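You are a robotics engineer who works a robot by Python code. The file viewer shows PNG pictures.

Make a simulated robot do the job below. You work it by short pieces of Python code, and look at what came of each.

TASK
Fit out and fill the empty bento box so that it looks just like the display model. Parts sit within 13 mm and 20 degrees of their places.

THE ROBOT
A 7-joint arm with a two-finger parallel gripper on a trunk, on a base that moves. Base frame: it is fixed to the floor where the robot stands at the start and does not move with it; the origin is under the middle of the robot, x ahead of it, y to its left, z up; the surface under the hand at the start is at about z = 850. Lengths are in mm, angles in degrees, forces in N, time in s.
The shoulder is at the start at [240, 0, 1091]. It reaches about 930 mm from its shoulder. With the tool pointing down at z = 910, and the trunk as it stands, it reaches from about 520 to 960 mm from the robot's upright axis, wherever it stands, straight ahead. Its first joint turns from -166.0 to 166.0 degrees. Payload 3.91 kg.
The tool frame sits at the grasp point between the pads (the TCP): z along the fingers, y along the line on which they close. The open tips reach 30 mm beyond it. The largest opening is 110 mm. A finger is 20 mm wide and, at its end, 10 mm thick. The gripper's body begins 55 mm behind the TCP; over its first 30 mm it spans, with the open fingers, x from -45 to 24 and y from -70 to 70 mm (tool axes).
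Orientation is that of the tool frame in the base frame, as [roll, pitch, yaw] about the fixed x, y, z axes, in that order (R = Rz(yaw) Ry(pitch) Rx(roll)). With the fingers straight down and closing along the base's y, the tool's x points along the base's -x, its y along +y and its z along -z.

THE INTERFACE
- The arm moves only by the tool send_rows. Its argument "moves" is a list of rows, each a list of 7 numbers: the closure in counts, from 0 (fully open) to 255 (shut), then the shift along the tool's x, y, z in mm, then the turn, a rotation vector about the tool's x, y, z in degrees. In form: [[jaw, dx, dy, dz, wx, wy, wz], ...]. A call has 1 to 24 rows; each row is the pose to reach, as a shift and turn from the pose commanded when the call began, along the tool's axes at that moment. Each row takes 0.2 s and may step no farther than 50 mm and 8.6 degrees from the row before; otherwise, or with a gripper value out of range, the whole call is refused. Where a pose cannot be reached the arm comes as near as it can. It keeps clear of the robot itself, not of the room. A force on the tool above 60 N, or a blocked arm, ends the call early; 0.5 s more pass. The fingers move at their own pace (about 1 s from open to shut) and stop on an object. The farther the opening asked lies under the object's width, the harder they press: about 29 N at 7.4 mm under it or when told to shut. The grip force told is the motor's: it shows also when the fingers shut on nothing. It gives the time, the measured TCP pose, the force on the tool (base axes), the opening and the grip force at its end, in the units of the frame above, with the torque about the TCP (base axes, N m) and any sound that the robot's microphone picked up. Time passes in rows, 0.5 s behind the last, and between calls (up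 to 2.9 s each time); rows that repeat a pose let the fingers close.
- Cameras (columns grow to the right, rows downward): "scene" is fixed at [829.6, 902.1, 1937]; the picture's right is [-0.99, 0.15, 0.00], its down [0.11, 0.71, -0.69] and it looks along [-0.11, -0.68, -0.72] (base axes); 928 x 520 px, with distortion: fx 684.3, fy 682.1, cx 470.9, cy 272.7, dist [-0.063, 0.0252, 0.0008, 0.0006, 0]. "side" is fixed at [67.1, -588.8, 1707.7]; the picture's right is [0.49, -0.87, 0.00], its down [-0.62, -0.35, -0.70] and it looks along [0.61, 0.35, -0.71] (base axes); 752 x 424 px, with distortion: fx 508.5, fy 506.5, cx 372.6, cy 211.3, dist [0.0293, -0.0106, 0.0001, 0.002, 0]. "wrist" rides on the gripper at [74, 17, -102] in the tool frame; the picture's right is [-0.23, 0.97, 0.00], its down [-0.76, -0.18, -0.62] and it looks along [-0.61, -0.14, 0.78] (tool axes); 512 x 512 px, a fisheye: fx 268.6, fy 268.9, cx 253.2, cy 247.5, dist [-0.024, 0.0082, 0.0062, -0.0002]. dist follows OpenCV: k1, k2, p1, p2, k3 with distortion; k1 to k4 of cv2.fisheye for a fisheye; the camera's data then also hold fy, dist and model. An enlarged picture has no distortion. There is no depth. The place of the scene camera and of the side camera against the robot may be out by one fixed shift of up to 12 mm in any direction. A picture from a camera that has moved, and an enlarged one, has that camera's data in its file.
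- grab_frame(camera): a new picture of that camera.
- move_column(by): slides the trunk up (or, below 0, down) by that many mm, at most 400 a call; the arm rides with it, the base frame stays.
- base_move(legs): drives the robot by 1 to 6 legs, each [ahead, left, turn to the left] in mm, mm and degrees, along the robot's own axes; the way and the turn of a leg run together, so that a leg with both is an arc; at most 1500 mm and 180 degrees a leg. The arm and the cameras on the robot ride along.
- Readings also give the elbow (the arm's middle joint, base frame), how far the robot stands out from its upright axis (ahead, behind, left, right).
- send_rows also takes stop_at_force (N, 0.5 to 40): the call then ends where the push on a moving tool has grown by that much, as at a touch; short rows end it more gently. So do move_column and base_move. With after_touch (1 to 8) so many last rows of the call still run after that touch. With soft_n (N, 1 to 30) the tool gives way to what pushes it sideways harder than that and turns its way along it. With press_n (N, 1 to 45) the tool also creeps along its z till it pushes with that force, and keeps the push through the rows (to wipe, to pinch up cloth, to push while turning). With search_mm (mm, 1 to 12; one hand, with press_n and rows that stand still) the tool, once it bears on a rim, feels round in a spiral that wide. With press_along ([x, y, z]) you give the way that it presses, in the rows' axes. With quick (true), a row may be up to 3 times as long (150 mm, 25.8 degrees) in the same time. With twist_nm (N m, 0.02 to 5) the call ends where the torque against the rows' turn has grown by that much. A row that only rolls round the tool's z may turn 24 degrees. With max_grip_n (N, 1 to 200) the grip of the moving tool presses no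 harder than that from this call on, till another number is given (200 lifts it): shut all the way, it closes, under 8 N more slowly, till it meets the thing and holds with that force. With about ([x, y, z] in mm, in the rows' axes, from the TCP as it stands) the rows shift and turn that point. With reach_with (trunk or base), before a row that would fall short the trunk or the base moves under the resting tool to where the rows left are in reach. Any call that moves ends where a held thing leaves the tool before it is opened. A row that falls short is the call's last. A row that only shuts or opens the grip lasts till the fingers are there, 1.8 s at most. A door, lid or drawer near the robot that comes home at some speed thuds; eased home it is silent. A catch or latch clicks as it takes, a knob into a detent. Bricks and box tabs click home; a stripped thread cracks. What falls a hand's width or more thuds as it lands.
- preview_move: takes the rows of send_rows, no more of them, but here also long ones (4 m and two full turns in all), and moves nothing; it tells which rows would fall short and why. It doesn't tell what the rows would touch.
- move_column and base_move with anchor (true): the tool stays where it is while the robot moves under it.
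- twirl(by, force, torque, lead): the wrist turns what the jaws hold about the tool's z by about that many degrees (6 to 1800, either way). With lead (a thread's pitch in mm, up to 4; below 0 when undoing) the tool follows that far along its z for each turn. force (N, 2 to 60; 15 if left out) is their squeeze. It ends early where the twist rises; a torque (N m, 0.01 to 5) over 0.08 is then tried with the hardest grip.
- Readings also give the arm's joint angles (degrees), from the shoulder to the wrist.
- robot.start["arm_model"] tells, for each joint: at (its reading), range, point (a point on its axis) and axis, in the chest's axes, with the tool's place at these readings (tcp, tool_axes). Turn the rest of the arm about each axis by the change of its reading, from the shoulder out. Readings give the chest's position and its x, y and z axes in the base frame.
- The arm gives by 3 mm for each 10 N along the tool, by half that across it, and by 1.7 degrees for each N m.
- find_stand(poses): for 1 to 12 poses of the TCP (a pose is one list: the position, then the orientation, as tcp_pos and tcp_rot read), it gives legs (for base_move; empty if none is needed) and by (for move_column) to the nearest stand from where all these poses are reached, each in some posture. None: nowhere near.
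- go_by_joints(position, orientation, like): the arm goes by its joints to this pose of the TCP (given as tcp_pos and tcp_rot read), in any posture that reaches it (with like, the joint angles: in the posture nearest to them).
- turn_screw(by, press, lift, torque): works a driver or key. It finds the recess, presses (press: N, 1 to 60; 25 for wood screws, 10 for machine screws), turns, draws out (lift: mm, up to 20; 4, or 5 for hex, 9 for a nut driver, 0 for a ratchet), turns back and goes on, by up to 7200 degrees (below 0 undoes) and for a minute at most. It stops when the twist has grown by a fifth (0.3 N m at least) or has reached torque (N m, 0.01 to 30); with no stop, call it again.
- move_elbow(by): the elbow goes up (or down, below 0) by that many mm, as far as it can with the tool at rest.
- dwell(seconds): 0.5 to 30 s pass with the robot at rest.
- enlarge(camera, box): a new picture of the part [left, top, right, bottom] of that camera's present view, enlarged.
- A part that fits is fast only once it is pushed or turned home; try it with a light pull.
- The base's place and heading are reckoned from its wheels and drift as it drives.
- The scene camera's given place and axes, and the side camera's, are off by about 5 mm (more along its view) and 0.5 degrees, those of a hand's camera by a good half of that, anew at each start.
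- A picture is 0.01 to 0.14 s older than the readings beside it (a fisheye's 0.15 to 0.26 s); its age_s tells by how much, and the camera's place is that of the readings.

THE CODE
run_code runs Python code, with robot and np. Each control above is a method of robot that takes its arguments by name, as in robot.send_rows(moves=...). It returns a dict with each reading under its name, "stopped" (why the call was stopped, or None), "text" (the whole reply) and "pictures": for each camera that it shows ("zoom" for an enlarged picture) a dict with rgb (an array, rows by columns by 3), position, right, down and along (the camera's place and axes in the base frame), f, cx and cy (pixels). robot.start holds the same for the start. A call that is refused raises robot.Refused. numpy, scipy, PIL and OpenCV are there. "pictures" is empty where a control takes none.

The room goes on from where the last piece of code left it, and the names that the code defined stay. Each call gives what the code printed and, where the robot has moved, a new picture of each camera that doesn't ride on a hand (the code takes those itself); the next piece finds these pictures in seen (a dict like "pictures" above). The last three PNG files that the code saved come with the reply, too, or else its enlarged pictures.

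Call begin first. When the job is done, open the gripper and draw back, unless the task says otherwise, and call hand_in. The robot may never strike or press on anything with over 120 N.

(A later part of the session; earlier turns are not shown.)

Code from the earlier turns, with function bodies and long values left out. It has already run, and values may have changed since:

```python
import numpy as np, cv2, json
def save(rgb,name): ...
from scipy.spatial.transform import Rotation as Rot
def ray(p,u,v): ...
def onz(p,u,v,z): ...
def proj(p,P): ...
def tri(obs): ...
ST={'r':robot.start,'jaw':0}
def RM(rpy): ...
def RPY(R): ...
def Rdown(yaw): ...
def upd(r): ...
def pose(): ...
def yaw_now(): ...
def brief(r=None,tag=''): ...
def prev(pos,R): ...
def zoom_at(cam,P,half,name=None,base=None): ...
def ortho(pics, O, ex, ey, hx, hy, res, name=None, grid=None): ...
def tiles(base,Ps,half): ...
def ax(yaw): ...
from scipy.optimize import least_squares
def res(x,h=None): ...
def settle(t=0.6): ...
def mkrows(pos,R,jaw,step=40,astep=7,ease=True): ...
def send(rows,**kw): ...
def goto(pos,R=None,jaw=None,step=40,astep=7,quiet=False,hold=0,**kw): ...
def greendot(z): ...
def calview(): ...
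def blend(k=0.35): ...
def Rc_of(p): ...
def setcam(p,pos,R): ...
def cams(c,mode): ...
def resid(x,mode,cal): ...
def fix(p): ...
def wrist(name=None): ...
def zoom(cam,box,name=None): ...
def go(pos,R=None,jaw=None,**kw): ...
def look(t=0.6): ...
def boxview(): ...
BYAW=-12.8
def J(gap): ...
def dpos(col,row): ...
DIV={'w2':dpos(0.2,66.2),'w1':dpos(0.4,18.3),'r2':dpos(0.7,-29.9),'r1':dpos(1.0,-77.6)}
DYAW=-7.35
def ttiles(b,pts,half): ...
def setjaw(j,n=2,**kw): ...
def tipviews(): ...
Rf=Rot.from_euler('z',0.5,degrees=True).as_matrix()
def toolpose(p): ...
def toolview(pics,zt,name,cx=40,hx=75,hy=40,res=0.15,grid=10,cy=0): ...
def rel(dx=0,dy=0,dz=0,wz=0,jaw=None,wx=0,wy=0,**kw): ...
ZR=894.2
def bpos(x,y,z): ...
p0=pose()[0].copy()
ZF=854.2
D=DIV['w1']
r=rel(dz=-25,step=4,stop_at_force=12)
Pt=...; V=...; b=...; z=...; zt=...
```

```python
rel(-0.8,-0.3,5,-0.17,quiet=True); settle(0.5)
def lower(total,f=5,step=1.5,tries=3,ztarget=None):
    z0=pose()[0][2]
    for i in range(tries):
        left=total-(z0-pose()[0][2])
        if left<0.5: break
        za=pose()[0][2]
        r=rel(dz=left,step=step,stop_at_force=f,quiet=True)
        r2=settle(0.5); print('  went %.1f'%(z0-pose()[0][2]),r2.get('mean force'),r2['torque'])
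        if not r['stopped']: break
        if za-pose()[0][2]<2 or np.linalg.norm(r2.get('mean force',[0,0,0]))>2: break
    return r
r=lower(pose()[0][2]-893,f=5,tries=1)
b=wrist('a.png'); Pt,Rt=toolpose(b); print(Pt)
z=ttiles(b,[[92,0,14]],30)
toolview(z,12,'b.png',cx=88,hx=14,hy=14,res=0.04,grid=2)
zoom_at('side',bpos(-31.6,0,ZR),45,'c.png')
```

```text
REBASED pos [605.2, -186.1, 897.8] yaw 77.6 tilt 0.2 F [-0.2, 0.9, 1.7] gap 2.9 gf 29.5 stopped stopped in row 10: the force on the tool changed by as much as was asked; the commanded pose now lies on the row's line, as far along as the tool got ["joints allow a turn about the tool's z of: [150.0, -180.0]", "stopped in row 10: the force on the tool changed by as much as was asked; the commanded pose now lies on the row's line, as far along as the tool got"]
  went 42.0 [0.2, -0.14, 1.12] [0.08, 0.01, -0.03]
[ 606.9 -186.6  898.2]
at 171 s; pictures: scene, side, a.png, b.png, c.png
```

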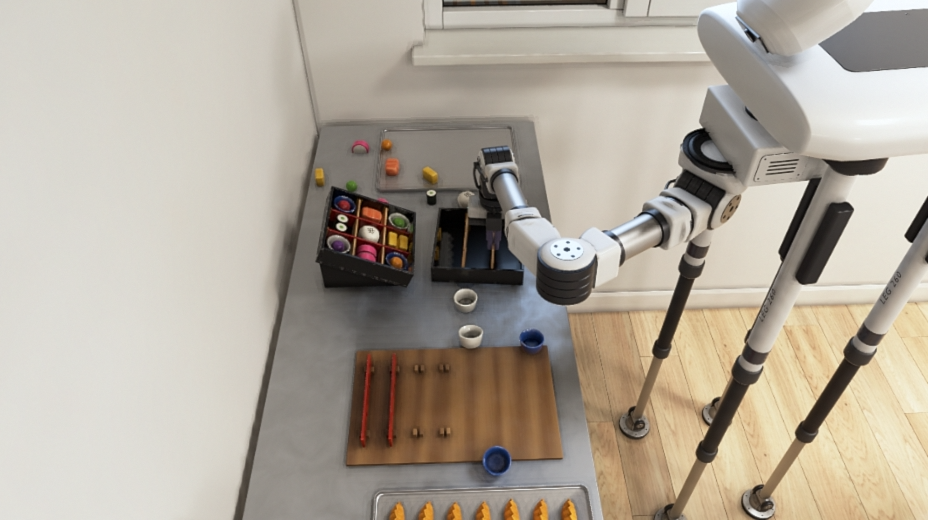

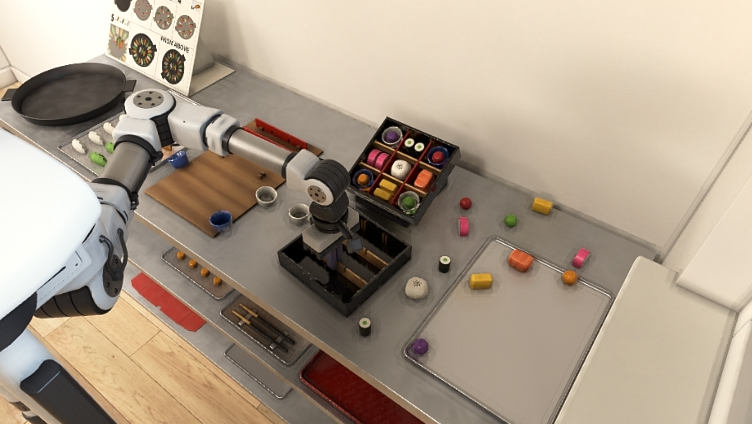

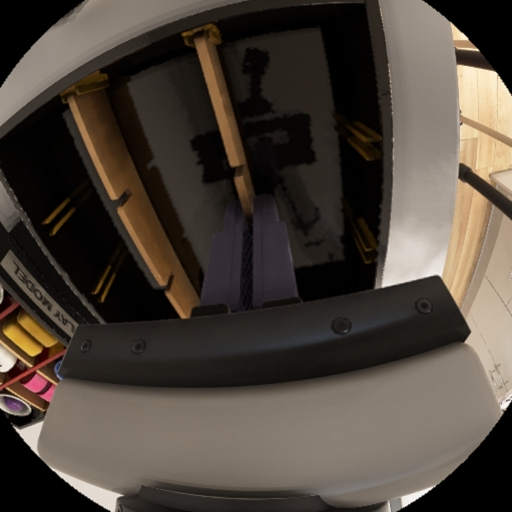

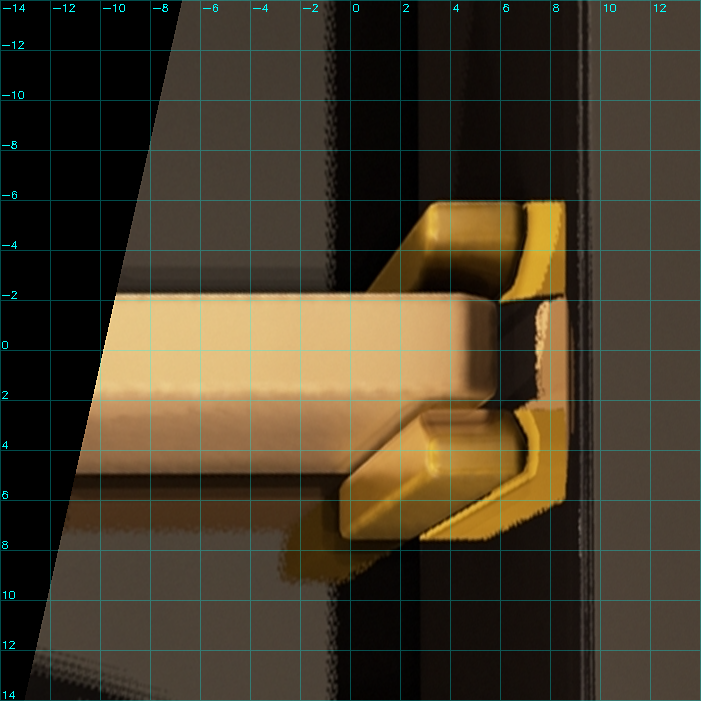

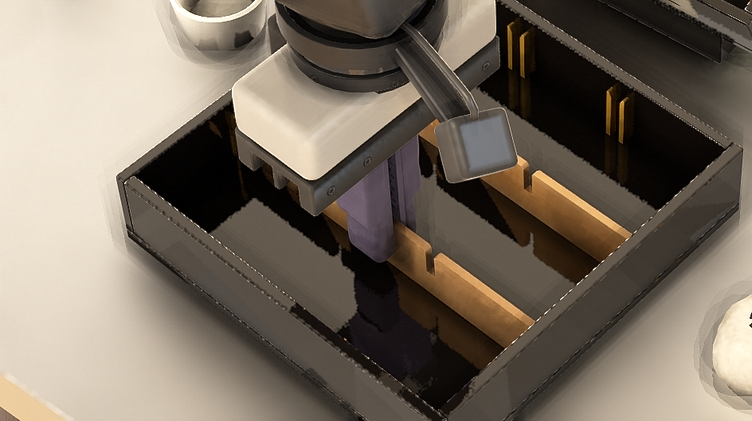

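```python
setjaw(J(16),3); brief()
rel(dz=-40,step=10,quiet=True); rel(dz=-60,quiet=True)
CUP={'w1':np.array([695,-36,876.]),'w2':np.array([699,61,876.]),'b1':np.array([583,97,876.]),'b2':np.array([698,352,876.])}
def wview(pics,C,z,name=None,h=40,res=0.16,grid=10,yaw=0):
    e1,e2=ax(yaw); return ortho(pics,[C[0],C[1],z],-e2,-e1,h,h,res,name,grid=grid)
def sheet(ims,name,cols=3):
    while len(ims)%cols: ims=ims+[np.zeros_like(ims[0])]
    save(np.vstack([np.hstack(ims[i:i+cols]) for i in range(0,len(ims),cols)]),name)
go([660,10,1010],77,jaw=0)
b=look(); CV1={k:zoom_at('wrist',CUP[k],50,base=b) for k in ('w1','w2','b1')}; print(b['position'])
go([620,30,1010],0)
b=look(); CV2={k:zoom_at('wrist',CUP[k],50,base=b) for k in ('w1','w2','b1')}; print(b['position'])
sheet([wview(V[k],CUP[k],876,res=0.2) for V in (CV1,CV2) for k in ('w1','w2','b1')],'a.png')
```

```text
pos [605.1, -186.2, 897.8] yaw 77.6 tilt 0.2 F [0.5, 0.7, 0.1] gap 15.6 gf 0.1 stopped None ['mean force: [0.5, 0.02, 0.53]', "joints allow a turn about the tool's z of: [150.0, -180.0]"]
 pos [661.5, 12.9, 1009.3] yaw 76.9 tilt 0.2 F [0.2, -0.2, -0.7] gap 110.0 gf 0.1 stopped None ["joints allow a turn about the tool's z of: [120.0, -220.0]"]
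[ 629.3  -55.9 1105. ]
 pos [618.8, 31.4, 1007.5] yaw -0.0 tilt 0.4 F [-0.3, -0.8, -0.8] gap 110.0 gf 0.0 stopped None ["joints allow a turn about the tool's z of: [50.0, -230.0]"]
[ 546.    46.9 1105. ]
at 181 s; pictures: scene, side, a.png
```

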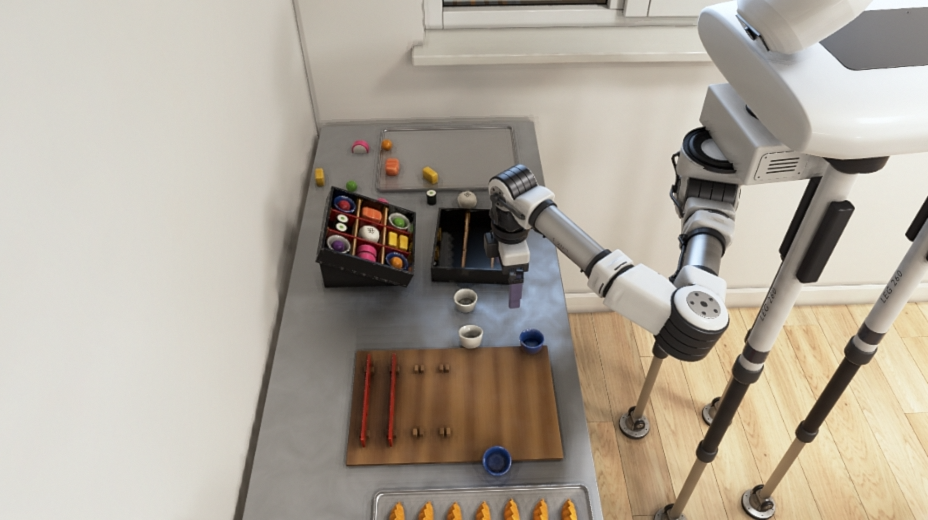

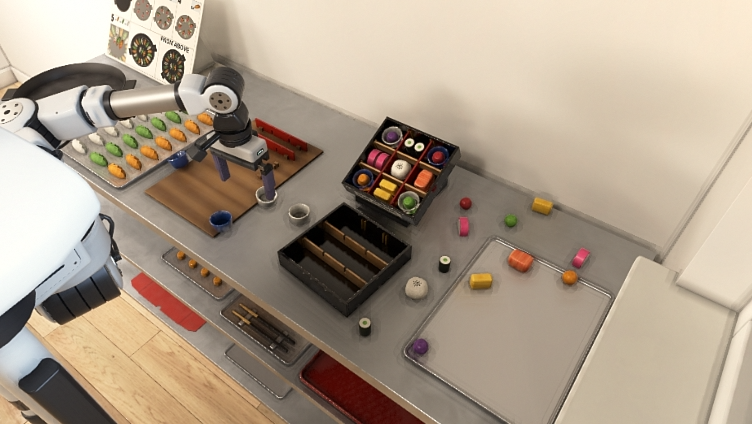

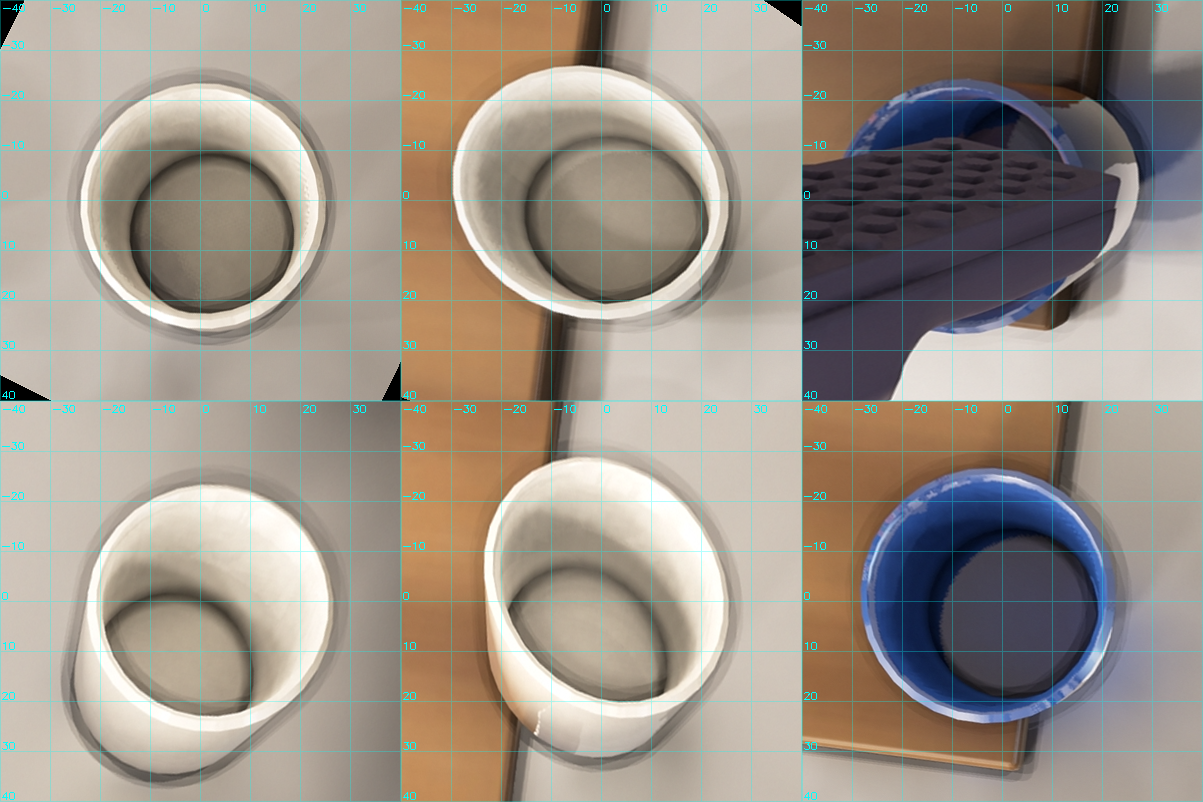

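```python
ims=[]
for k in ('w2','b1','b2'):
    z=zoom_at('scene',CUP[k],30); H,W=z['rgb'].shape[:2]; ims.append(cv2.resize(z['rgb'][:,(W-H)//2:(W+H)//2],(400,400)))
for k in ('w2','b1','b2'):
    z=zoom_at('side',CUP[k],25); H,W=z['rgb'].shape[:2]; ims.append(cv2.resize(z['rgb'][:,(W-H)//2:(W+H)//2],(400,400)))
sheet(ims,'a.png')
go([690,0,1000],0,quiet=True); go([720,40,980],0)
b=look(); save(b['rgb'],'c.png'); CV3={k:zoom_at('wrist',CUP[k],55,base=b) for k in ('w1','w2')}
wview(CV3['w2'],CUP['w2'],879,'b.png',res=0.1)
```

```text
pos [721.4, 38.8, 981.2] yaw 0.3 tilt 0.1 F [0.3, -0.3, 0.1] gap 110.0 gf 0.1 stopped None ["joints allow a turn about the tool's z of: [40.0, -310.0]"]
at 184 s; pictures: scene, side, a.png, c.png, b.png
```

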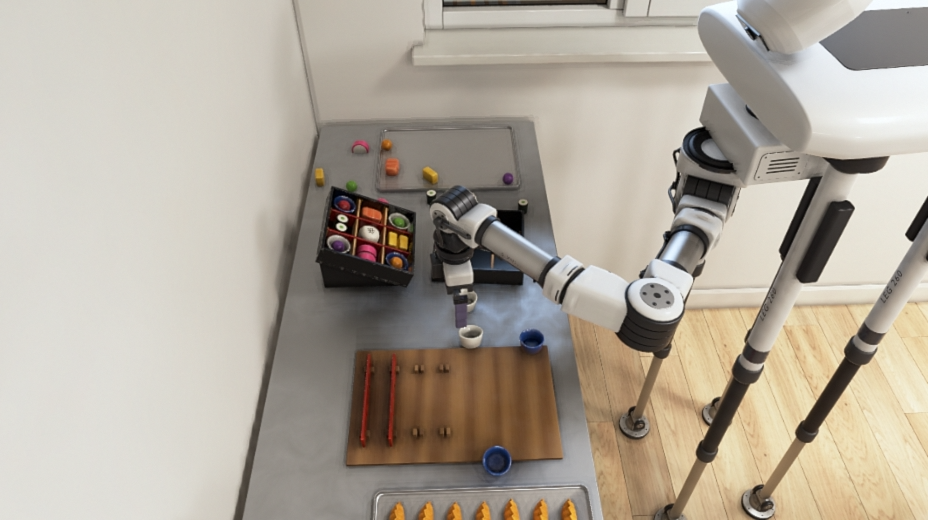

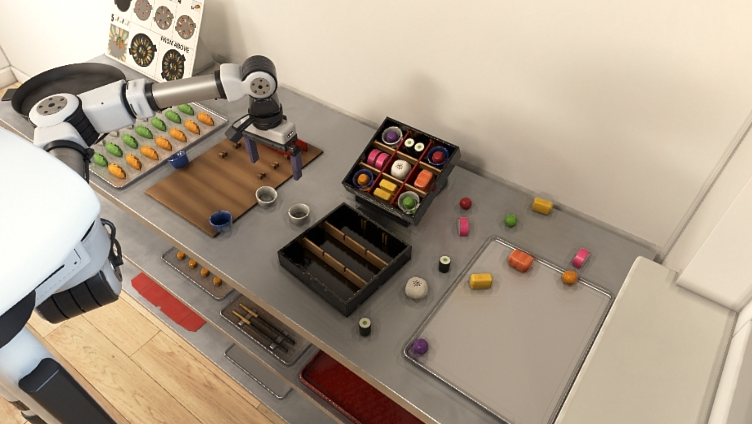

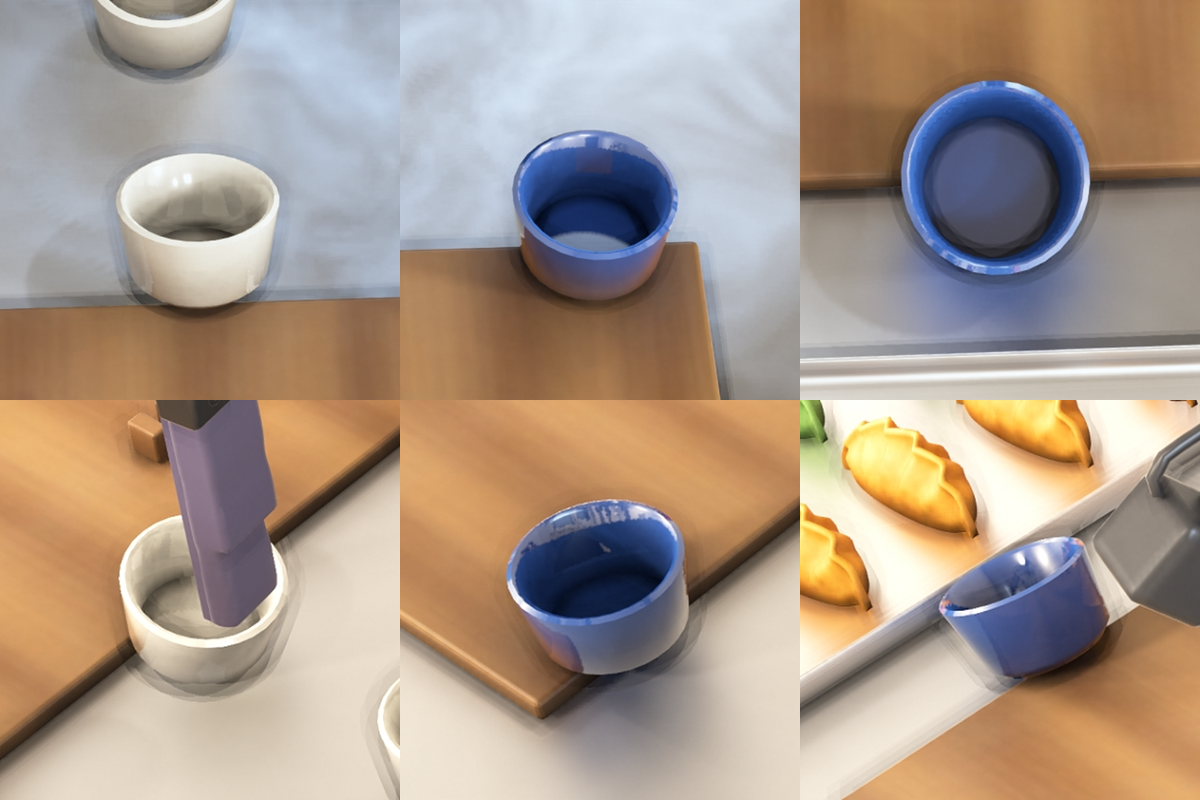

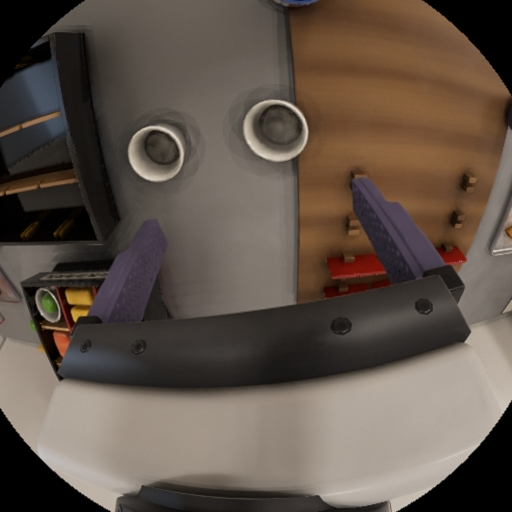

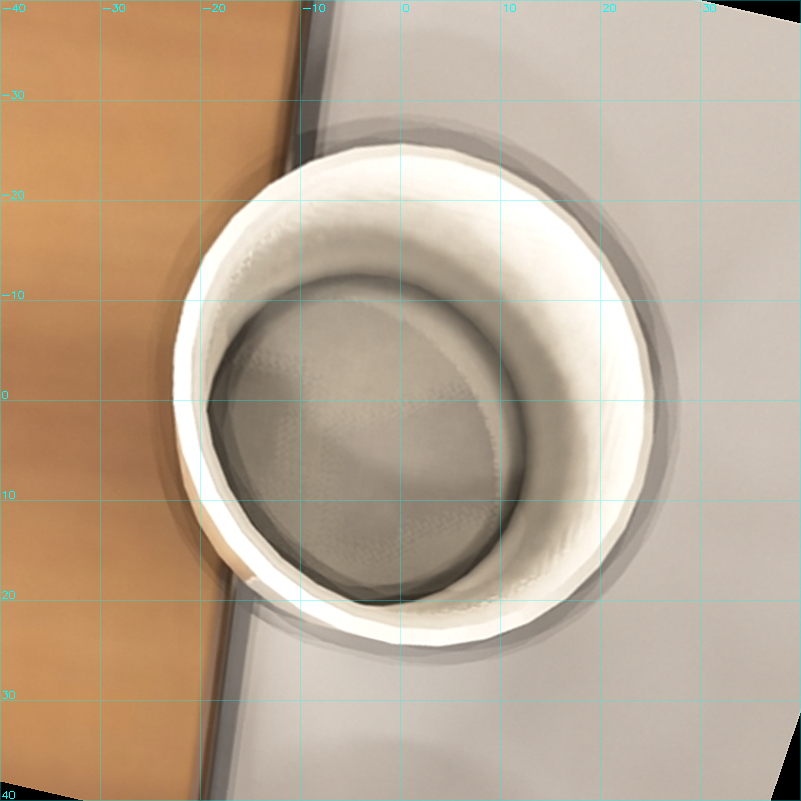

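```python
def circfit(obs,C0,r=24.4,n0=(0,0)):
    # obs: (pic, C, z, res, h, (cmin,cmax,rmin,rmax))
    t=np.linspace(0,2*np.pi,180)
    def f(x):
        R=Rot.from_rotvec(np.radians([x[3],x[4],0])).as_matrix(); P=x[:3]+r*(np.outer(np.cos(t),R[:,0])+np.outer(np.sin(t),R[:,1])); out=[]
        for p,C,z,rs,h,bb in obs:
            o=np.array(p['position']); Q=o+(P-o)*((z-o[2])/(P[:,2]-o[2]))[:,None]
            c=-(Q[:,1]-C[1]); w=-(Q[:,0]-C[0])
            out+=[a-(v*rs-h) for a,v in zip((c.min(),c.max(),w.min(),w.max()),bb) if v is not None]
        return np.array(out)
    s=least_squares(f,list(C0)+list(n0)); print('fit',s.x,'res',s.fun); return s.x
xw2=circfit([(CV1['w2'],CUP['w2'],876,.2,40,(52,327,66,319)),(CV2['w2'],CUP['w2'],876,.2,40,(83,327,56,315)),(CV3['w2'],CUP['w2'],879,.1,40,(173,654,143,646))],[699,61,880],n0=(10,0))
xw1=circfit([(CV1['w1'],CUP['w1'],876,.2,40,(81,325,84,329)),(CV2['w1'],CUP['w1'],876,.2,40,(87,332,83,329))],[694,-36,877])
P=xw1[:3]
go([P[0],P[1],950],BYAW+0.5,jaw=J(66))
b=look(); Pt,Rt=toolpose(b); zt=Pt[2]-P[2]
V=[b]+ttiles(b,[[0,0,zt]],70); toolview(V,zt,'a.png',cx=0,hx=45,hy=45,res=0.15)
```

```text
fit [698.5  59.1 881.4  15.3  -2. ] res [ 0.4  0.4  0.2  0.2 -0.2 -0.  -0.6 -0.4 -0.3 -0.3  0.5  0.1]
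fit [693.  -37.  877.7   0.3   0. ] res [ 0.1  0.5  0.2  0.3 -0.3 -0.2 -0.2 -0.3]
 pos [693.7, -36.9, 948.8] yaw -12.4 tilt 0.1 F [0.1, -0.5, -0.3] gap 66.3 gf 0.0 stopped None ["joints allow a turn about the tool's z of: [40.0, -300.0]"]
at 186 s; pictures: scene, side, a.png
```

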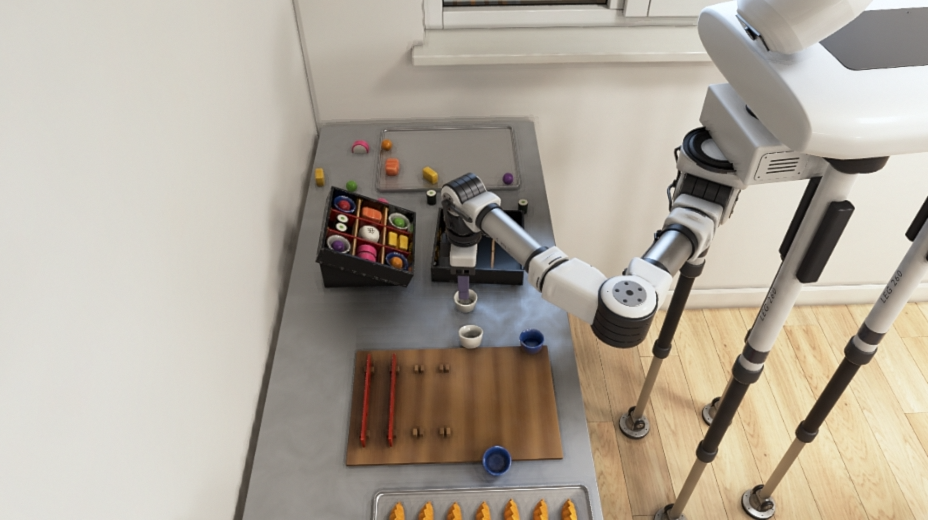

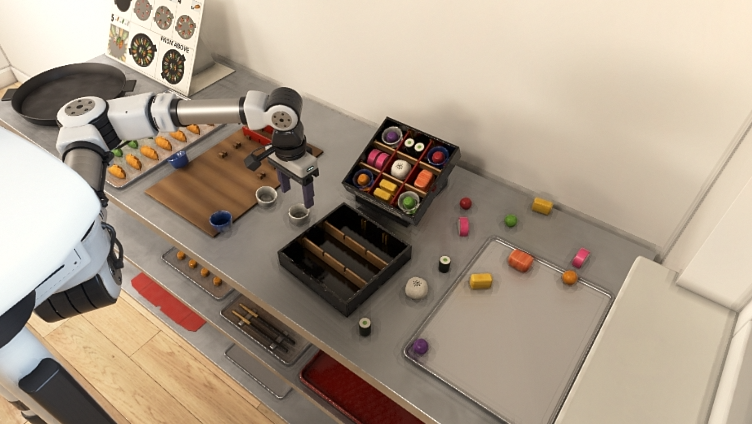

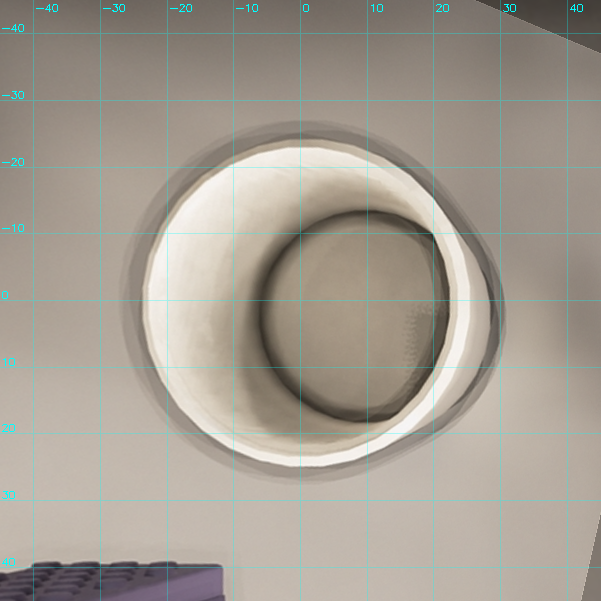

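```python
def grab(force,n=4):
    r=setjaw(255,n,max_grip_n=force); settle(0.5); brief(); return r
def hover_box(x,y,z,yaw,name='b.png',h=60,zv=None):
    go(bpos(x,y,1000),yaw,step=30,quiet=True); look()
    go(bpos(x,y,z),step=20,quiet=True)
    return boxcheck(x,y,name,h,zv)
def cmdcam(p):
    # the picture, with its camera set by the commanded pose (so offsets read as corrections to commands)
    pc,Rc=ST['cmd']; Pt,Rt=toolpose(p); Rcf=Rc@Rf
    T=Rcf@Rt.T
    return setcam(p,pc+T@(np.array(p['position'])-Pt),T@Rc_of(p))
def boxcheck(x,y,name='b.png',h=60,zv=None,pts=None):
    b=look(); zv=zv or ZR
    V=[b]+tiles(b,pts or [bpos(x-20,y,zv)],100); V=[cmdcam(p) for p in V]
    e1,e2=ax(BYAW); rs=h/400.
    im=ortho(V,bpos(x,y,zv),-e2,-e1,h,h,rs,grid=10)
    def px(P):
        o=V[0]['position']; Q=o+(P-o)*((zv-o[2])/(P[2]-o[2])); d=Q-bpos(x,y,zv); return (int(round((-d@e2+h)/rs*8)),int(round((-d@e1+h)/rs*8)))
    im=np.ascontiguousarray(im)
    for s in (93.7,99.1):
        q=[px(bpos(a*s,c*s,ZR)) for a,c in ((1,1),(1,-1),(-1,-1),(-1,1))]
        for i in range(4): cv2.line(im,q[i],q[(i+1)%4],(255,0,255),1,cv2.LINE_AA,3)
    for s in (-33.2,-29.2,29.2,33.2): cv2.line(im,px(bpos(s,-93,ZF+30)),px(bpos(s,93,ZF+30)),(0,0,255),1,cv2.LINE_AA,3)
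    save(im,name); return V
rel(0.9,0.4,0,quiet=True)
rel(dz=Pt[2]-895.5,step=10,stop_at_force=4)
grab(10)
rel(dz=-30,step=8,quiet=True); rel(dz=-75,step=20,quiet=True)
b=look(); V=[b]+ttiles(b,[[0,0,25]],80); toolview(V,18,'a.png',cx=0,hx=45,hy=45,res=0.15)
V=hover_box(63,55.5,950,BYAW+0.5); brief()
```

```text
pos [693.2, -37.9, 895.9] yaw -12.4 tilt 0.2 F [-0.4, 0.0, -0.5] gap 66.3 gf 0.1 stopped None ["joints allow a turn about the tool's z of: [40.0, -310.0]"]
 pos [692.7, -36.4, 895.2] yaw -12.4 tilt 0.2 F [-0.1, 0.9, 0.2] gap 48.2 gf 7.8 stopped None ['mean force: [0.31, -0.17, 0.24]']
 pos [708.7, -153.6, 949.1] yaw -12.4 tilt 0.2 F [-0.4, -0.3, 1.0] gap 48.2 gf 7.2 stopped None ['mean force: [-0.26, 0.0, -0.19]']
at 200 s; pictures: scene, side, a.png, b.png
```

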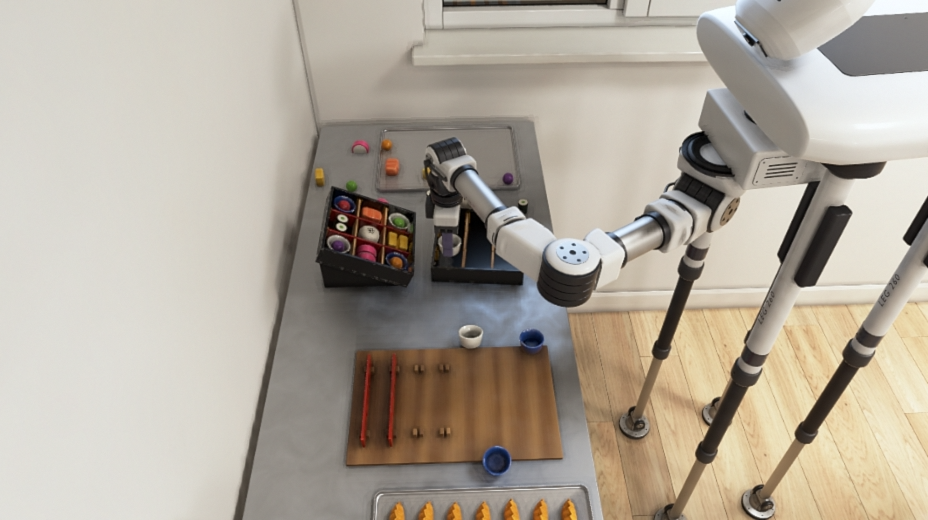

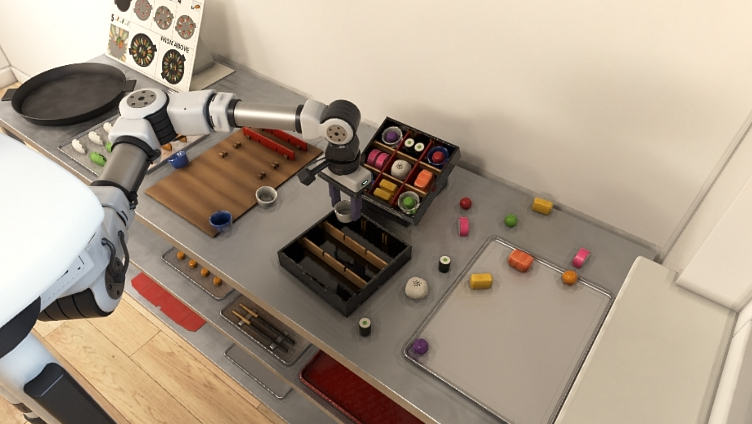

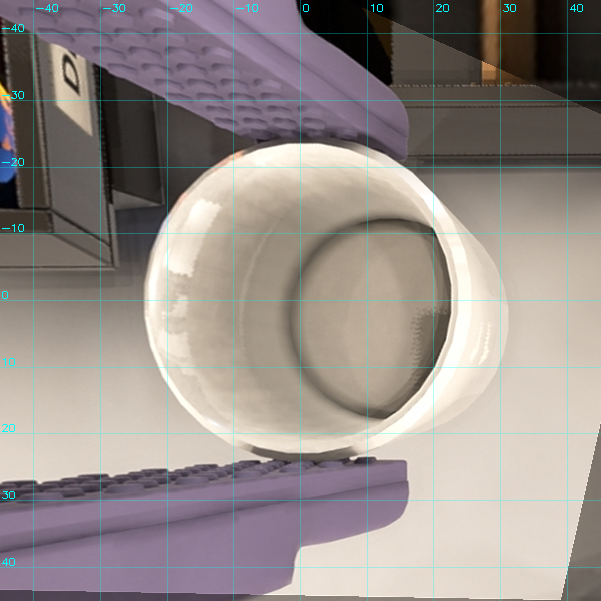

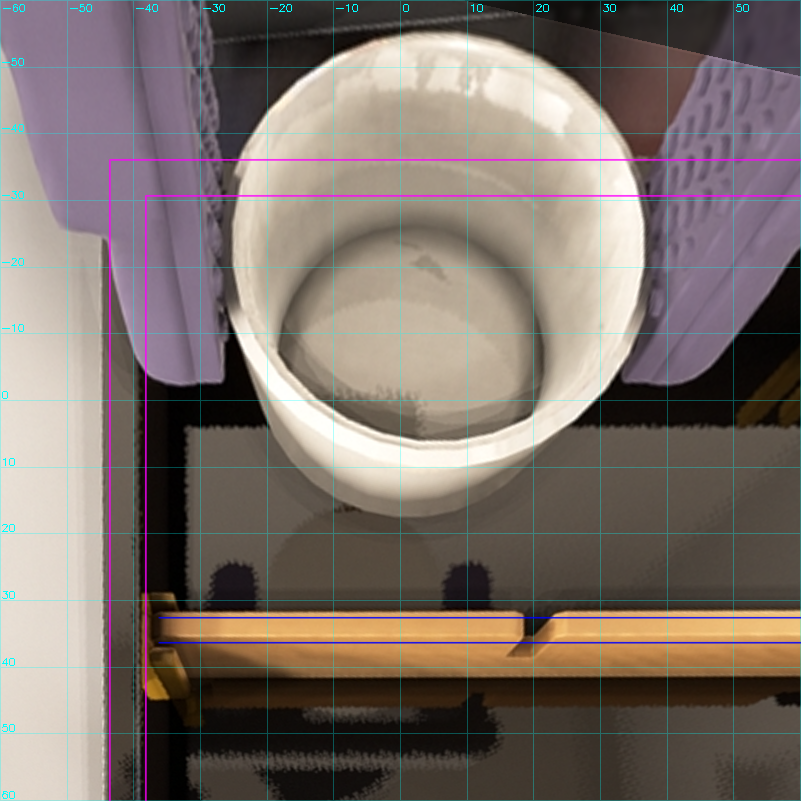

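```python
def setdown(zexp,f=2.5,over=4):
    z=ST['cmd'][0][2]
    if z-zexp>10:
        r=rel(dz=z-zexp-8,step=5,stop_at_force=4,quiet=True)
        if r['stopped']: return r
    r=rel(dz=ST['cmd'][0][2]-zexp+over,step=1.0,stop_at_force=f,quiet=True)
    r2=settle(0.5); print('setdown z',r2['tcp_pos'][2],'expected',zexp,r2.get('mean force'),bool(r['stopped'])); return r
go(bpos(63.8,56.3,950),quiet=True)
r=setdown(900.7)
zoom_at('side',bpos(63,56,ZR),25,'a.png')
```

```text
REBASED pos [711.8, -154.8, 902.0] yaw -12.4 tilt 0.2 F [-0.1, -0.3, 0.2] gap 48.2 gf 8.1 stopped stopped in row 12: the force on the tool changed by as much as was asked; the commanded pose now lies on the row's line, as far along as the tool got ["joints allow a turn about the tool's z of: [50.0, -290.0]", "stopped in row 12: the force on the tool changed by as much as was asked; the commanded pose now lies on the row's line, as far along as the tool got"]
setdown z 902.0 expected 900.7 [0.36, -0.16, 0.29] True
at 206 s; pictures: scene, side, a.png
```

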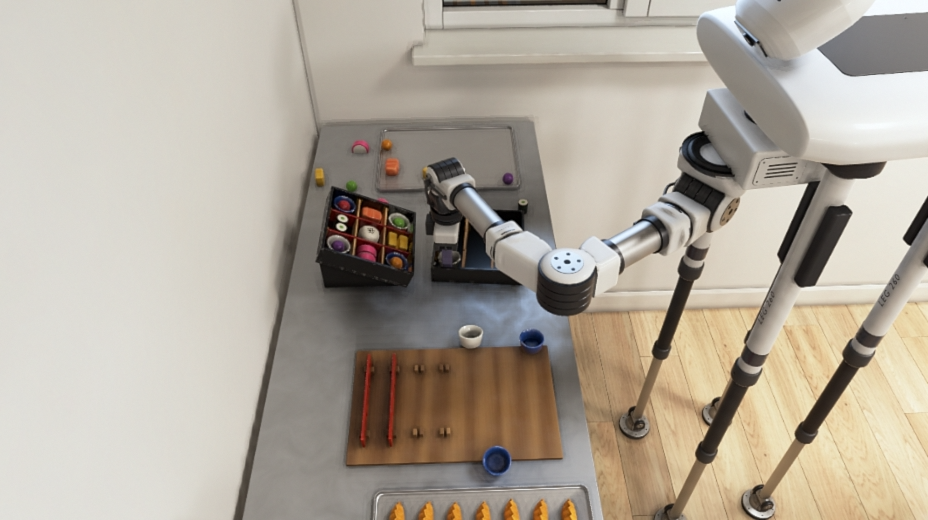

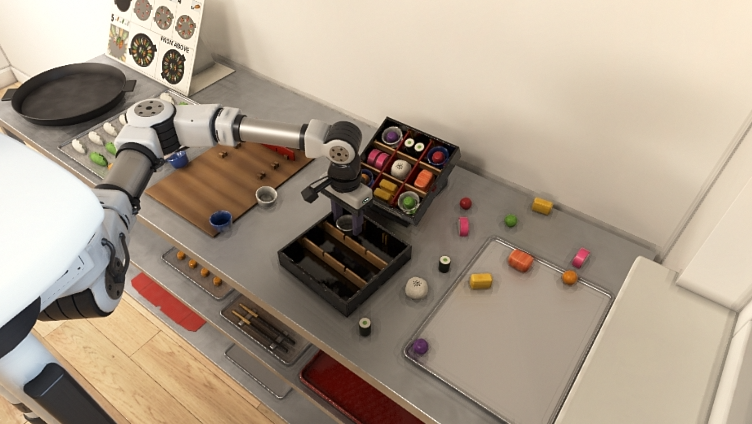

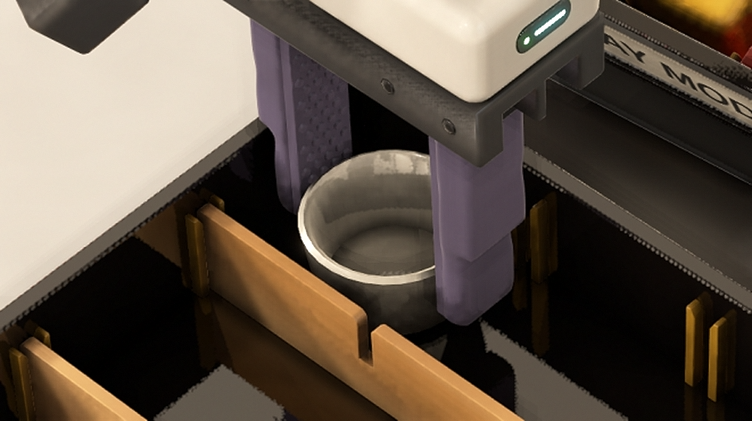

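```python
def send(rows,**kw):
    p0,R0=ST['cmd']
    r=upd(robot.send_rows(moves=rows,**kw))
    l=np.array(rows[-1]); ST['jaw']=rows[-1][0]
    pc=p0+R0@l[1:4]; Rc=R0@Rot.from_rotvec(np.radians(l[4:7])).as_matrix()
    pm,Rm=pose()
    if r['stopped'] or np.linalg.norm(pm-pc)>8 or any(k in kw for k in ('press_n','soft_n')):
        d=pc-p0; L=np.linalg.norm(d); q=pm
        if L>0.1 and r['stopped'] and "row's line" in r['stopped']:
            q=p0+d/L*((pm-p0)@d/L)
        ST['cmd']=(q,Rm if (np.degrees(Rot.from_matrix(Rm.T@Rc).magnitude())>1.5) else Rc); ST['rebased']=True
    else: ST['cmd']=(pc,Rc); ST['rebased']=False
    return r
def brief(r=None,tag=''):
    r=r or ST['r']
    extra=[l for l in r['text'].split('\n') if not any(l.startswith(k) for k in ('clock','tcp_','force:','torque:','finger_gap','grip_force','joint angles','elbow','trunk travel','robot x','stands out','chest ','joints allow','stopped in'))]
    R=RM(r['tcp_rot'])
    print(tag,'pos',r['tcp_pos'],'yaw %.1f tilt %.1f'%(np.degrees(np.arctan2(-R[0,1],R[1,1])),np.degrees(np.arccos(np.clip(-R[2,2],-1,1)))),'F',r['force'],'gap',r['finger_gap'],'gf',r['grip_force'],('STOP '+r['stopped'][:70]) if r['stopped'] else '',extra if extra else '')
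ST['cmd']=(bpos(63.8,56.3,902.),ST['cmd'][1])
def release(gap,up=35):
    setjaw(J(gap),3); brief()
    return rel(dz=-up,step=5,stop_at_force=4,quiet=True)
def nudge(x,y0,y1,ztip,zclear=925,f=4):
    # shut fingers go down at (x,y0) and move to (x,y1)
    go(bpos(x,y0,max(zclear,ST['cmd'][0][2])),jaw=255,step=15,quiet=True,hold=3)
    r=go(bpos(x,y0,ztip+30),step=5,stop_at_force=3,quiet=True)
    if not r['stopped']:
        r=go(bpos(x,y1,ztip+30),step=1.5,stop_at_force=f,quiet=True); brief()
        rel(dy=-np.sign((y1-y0)*(ST['cmd'][1][:,1]@ax(BYAW)[1]))*2,quiet=True)
    rel(dz=-(960-ST['cmd'][0][2]),step=12,quiet=True)
release(53)
nudge(63.8,19,30.0,ZF+14)
V=boxcheck(63,63,'a.png',h=45,zv=ZF+28.5)
```

```text
pos [711.7, -155.1, 902.0] yaw -12.5 tilt 0.4 F [1.0, -0.7, 0.3] gap 53.4 gf 0.1  ['mean force: [-0.07, -0.05, 0.17]']
 pos [705.3, -180.4, 896.2] yaw -12.5 tilt 0.1 F [-0.9, 0.7, 0.5] gap 0.1 gf 4.6
at 219 s; pictures: scene, side, a.png
```

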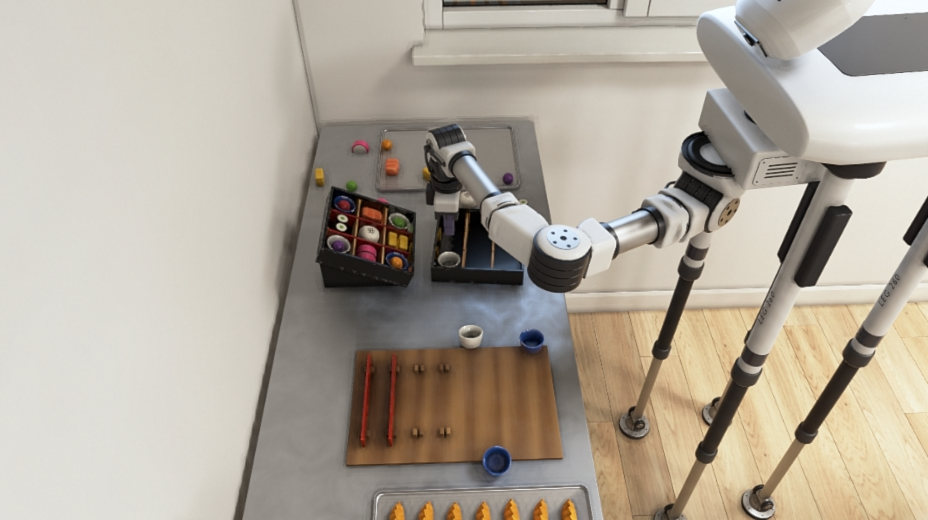

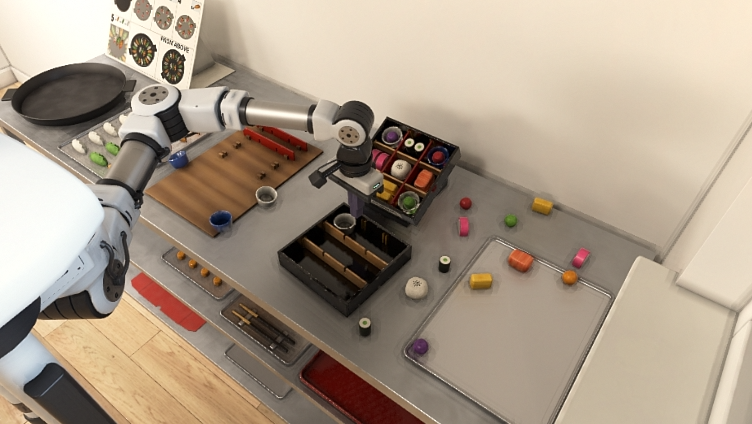

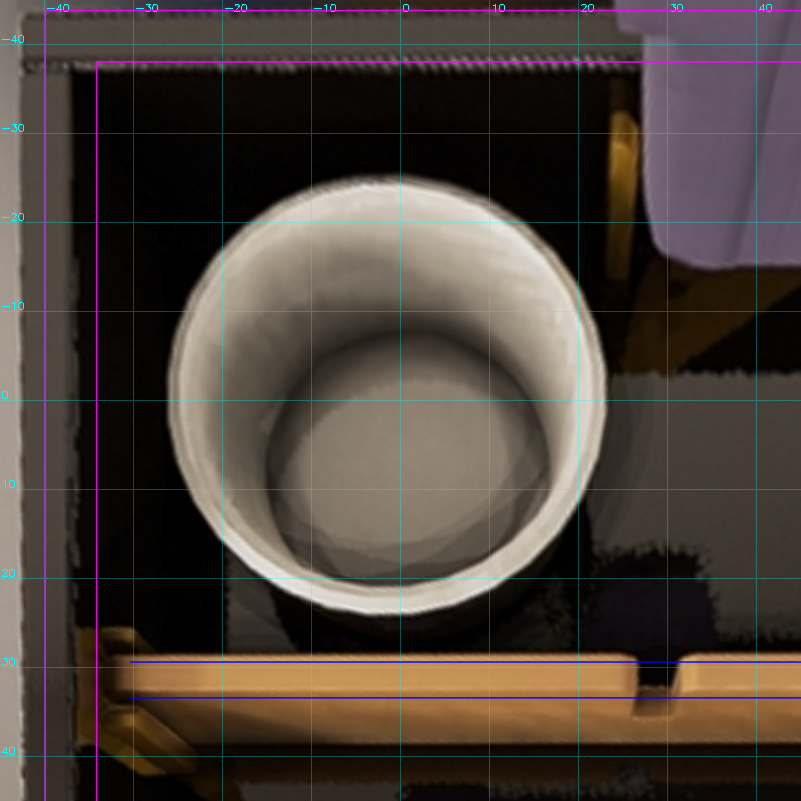

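```python
def cup_hover(x,yaw,name='a.png'):
    Rt_=Rot.from_rotvec(np.radians([x[3],x[4],0])).as_matrix(); n=Rt_[:,2]
    R=Rt_@Rdown(yaw); P=x[:3]+n*62
    go([P[0],P[1],1000],yaw,jaw=J(66),quiet=True); look()
    go(P,R,step=20,astep=5)
    b=look(); Pt,Rt=toolpose(b); q=Rt.T@(x[:3]-Pt); print('cup in tool',q)
    V=[b]+ttiles(b,[q],70); toolview(V,q[2],name,cx=0,hx=45,hy=45,res=0.15); return q
rel(dz=-40,quiet=True)
q=cup_hover(xw2,BYAW+0.5)
```

```text
pos [697.1, 44.1, 941.4] yaw -12.5 tilt 15.6 F [-0.2, -0.4, -0.1] gap 65.7 gf 0.0  
cup in tool [ 1.4 -1.1 61.8]
at 225 s; pictures: scene, side, a.png
```

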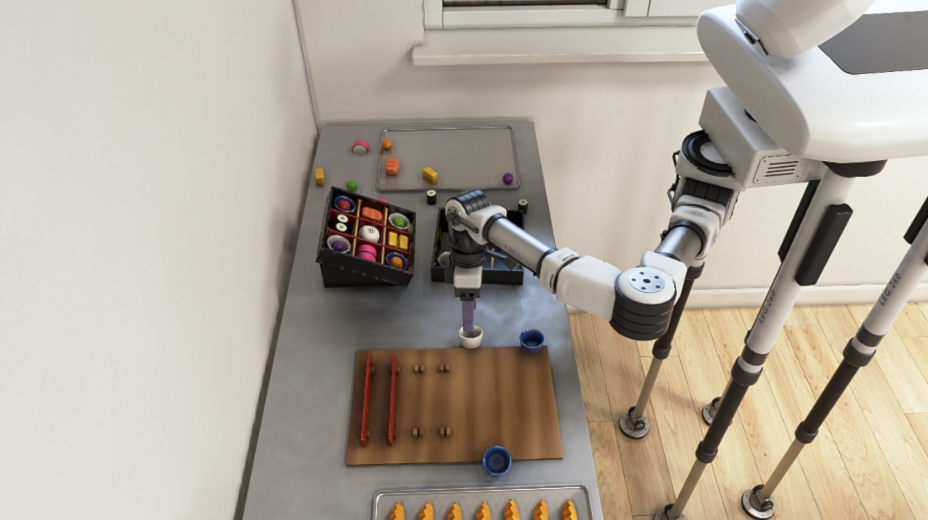

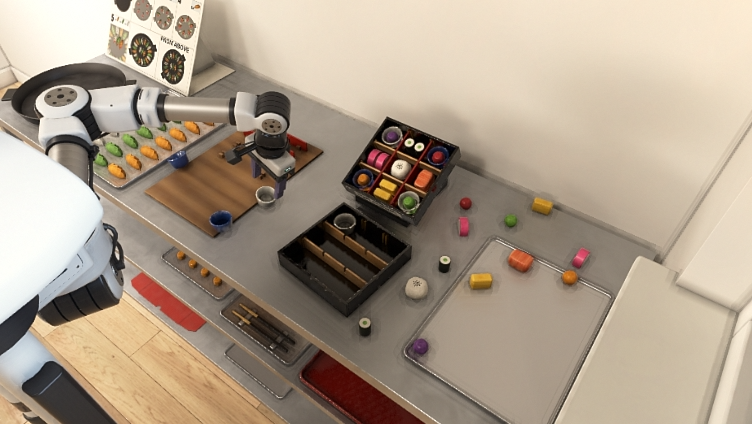

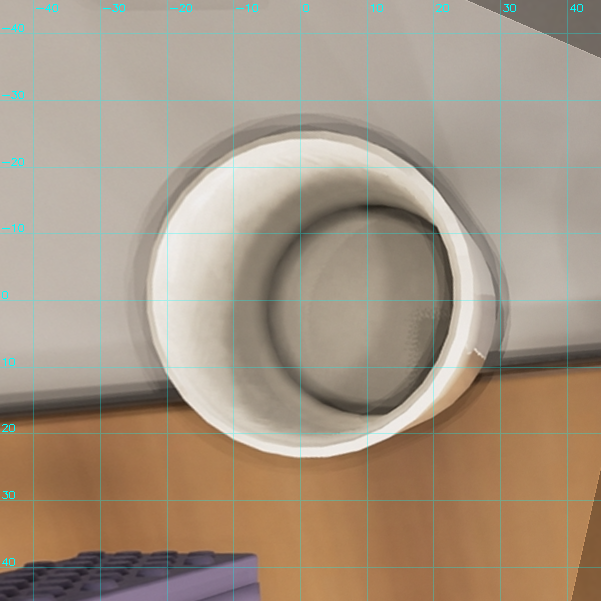

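```python
def cup_take(dx,dy,q):
    rel(dx,dy,0,quiet=True)
    r=rel(dz=q[2]-18,step=8,stop_at_force=4)
    if r['stopped']: return False
    grab(10)
    p,R=ST['cmd']; go(p+[0,0,30],step=8,quiet=True); go(p+[0,0,100],BYAW+0.5,step=20,astep=5,quiet=True)
    b=look(); V=[b]+ttiles(b,[[0,0,25]],80); toolview(V,18,'a.png',cx=0,hx=45,hy=45,res=0.15); return True
if cup_take(1.4,-0.9,q):
    V=hover_box(-63,-55,950,BYAW+0.5); brief()
```

```text
pos [698.0, 53.3, 898.0] yaw -12.5 tilt 15.6 F [0.0, -0.4, 0.3] gap 65.7 gf 0.0  
 pos [696.3, 53.7, 898.8] yaw -12.4 tilt 15.6 F [-0.6, -0.2, 0.4] gap 46.8 gf 8.5  ['mean force: [-0.26, 0.16, 0.26]']
 pos [564.2, -236.7, 950.0] yaw -12.5 tilt 0.3 F [0.2, 0.3, -0.6] gap 46.8 gf 8.5  ['mean force: [0.01, -0.02, -0.2]']
at 241 s; pictures: scene, side, a.png, b.png
```

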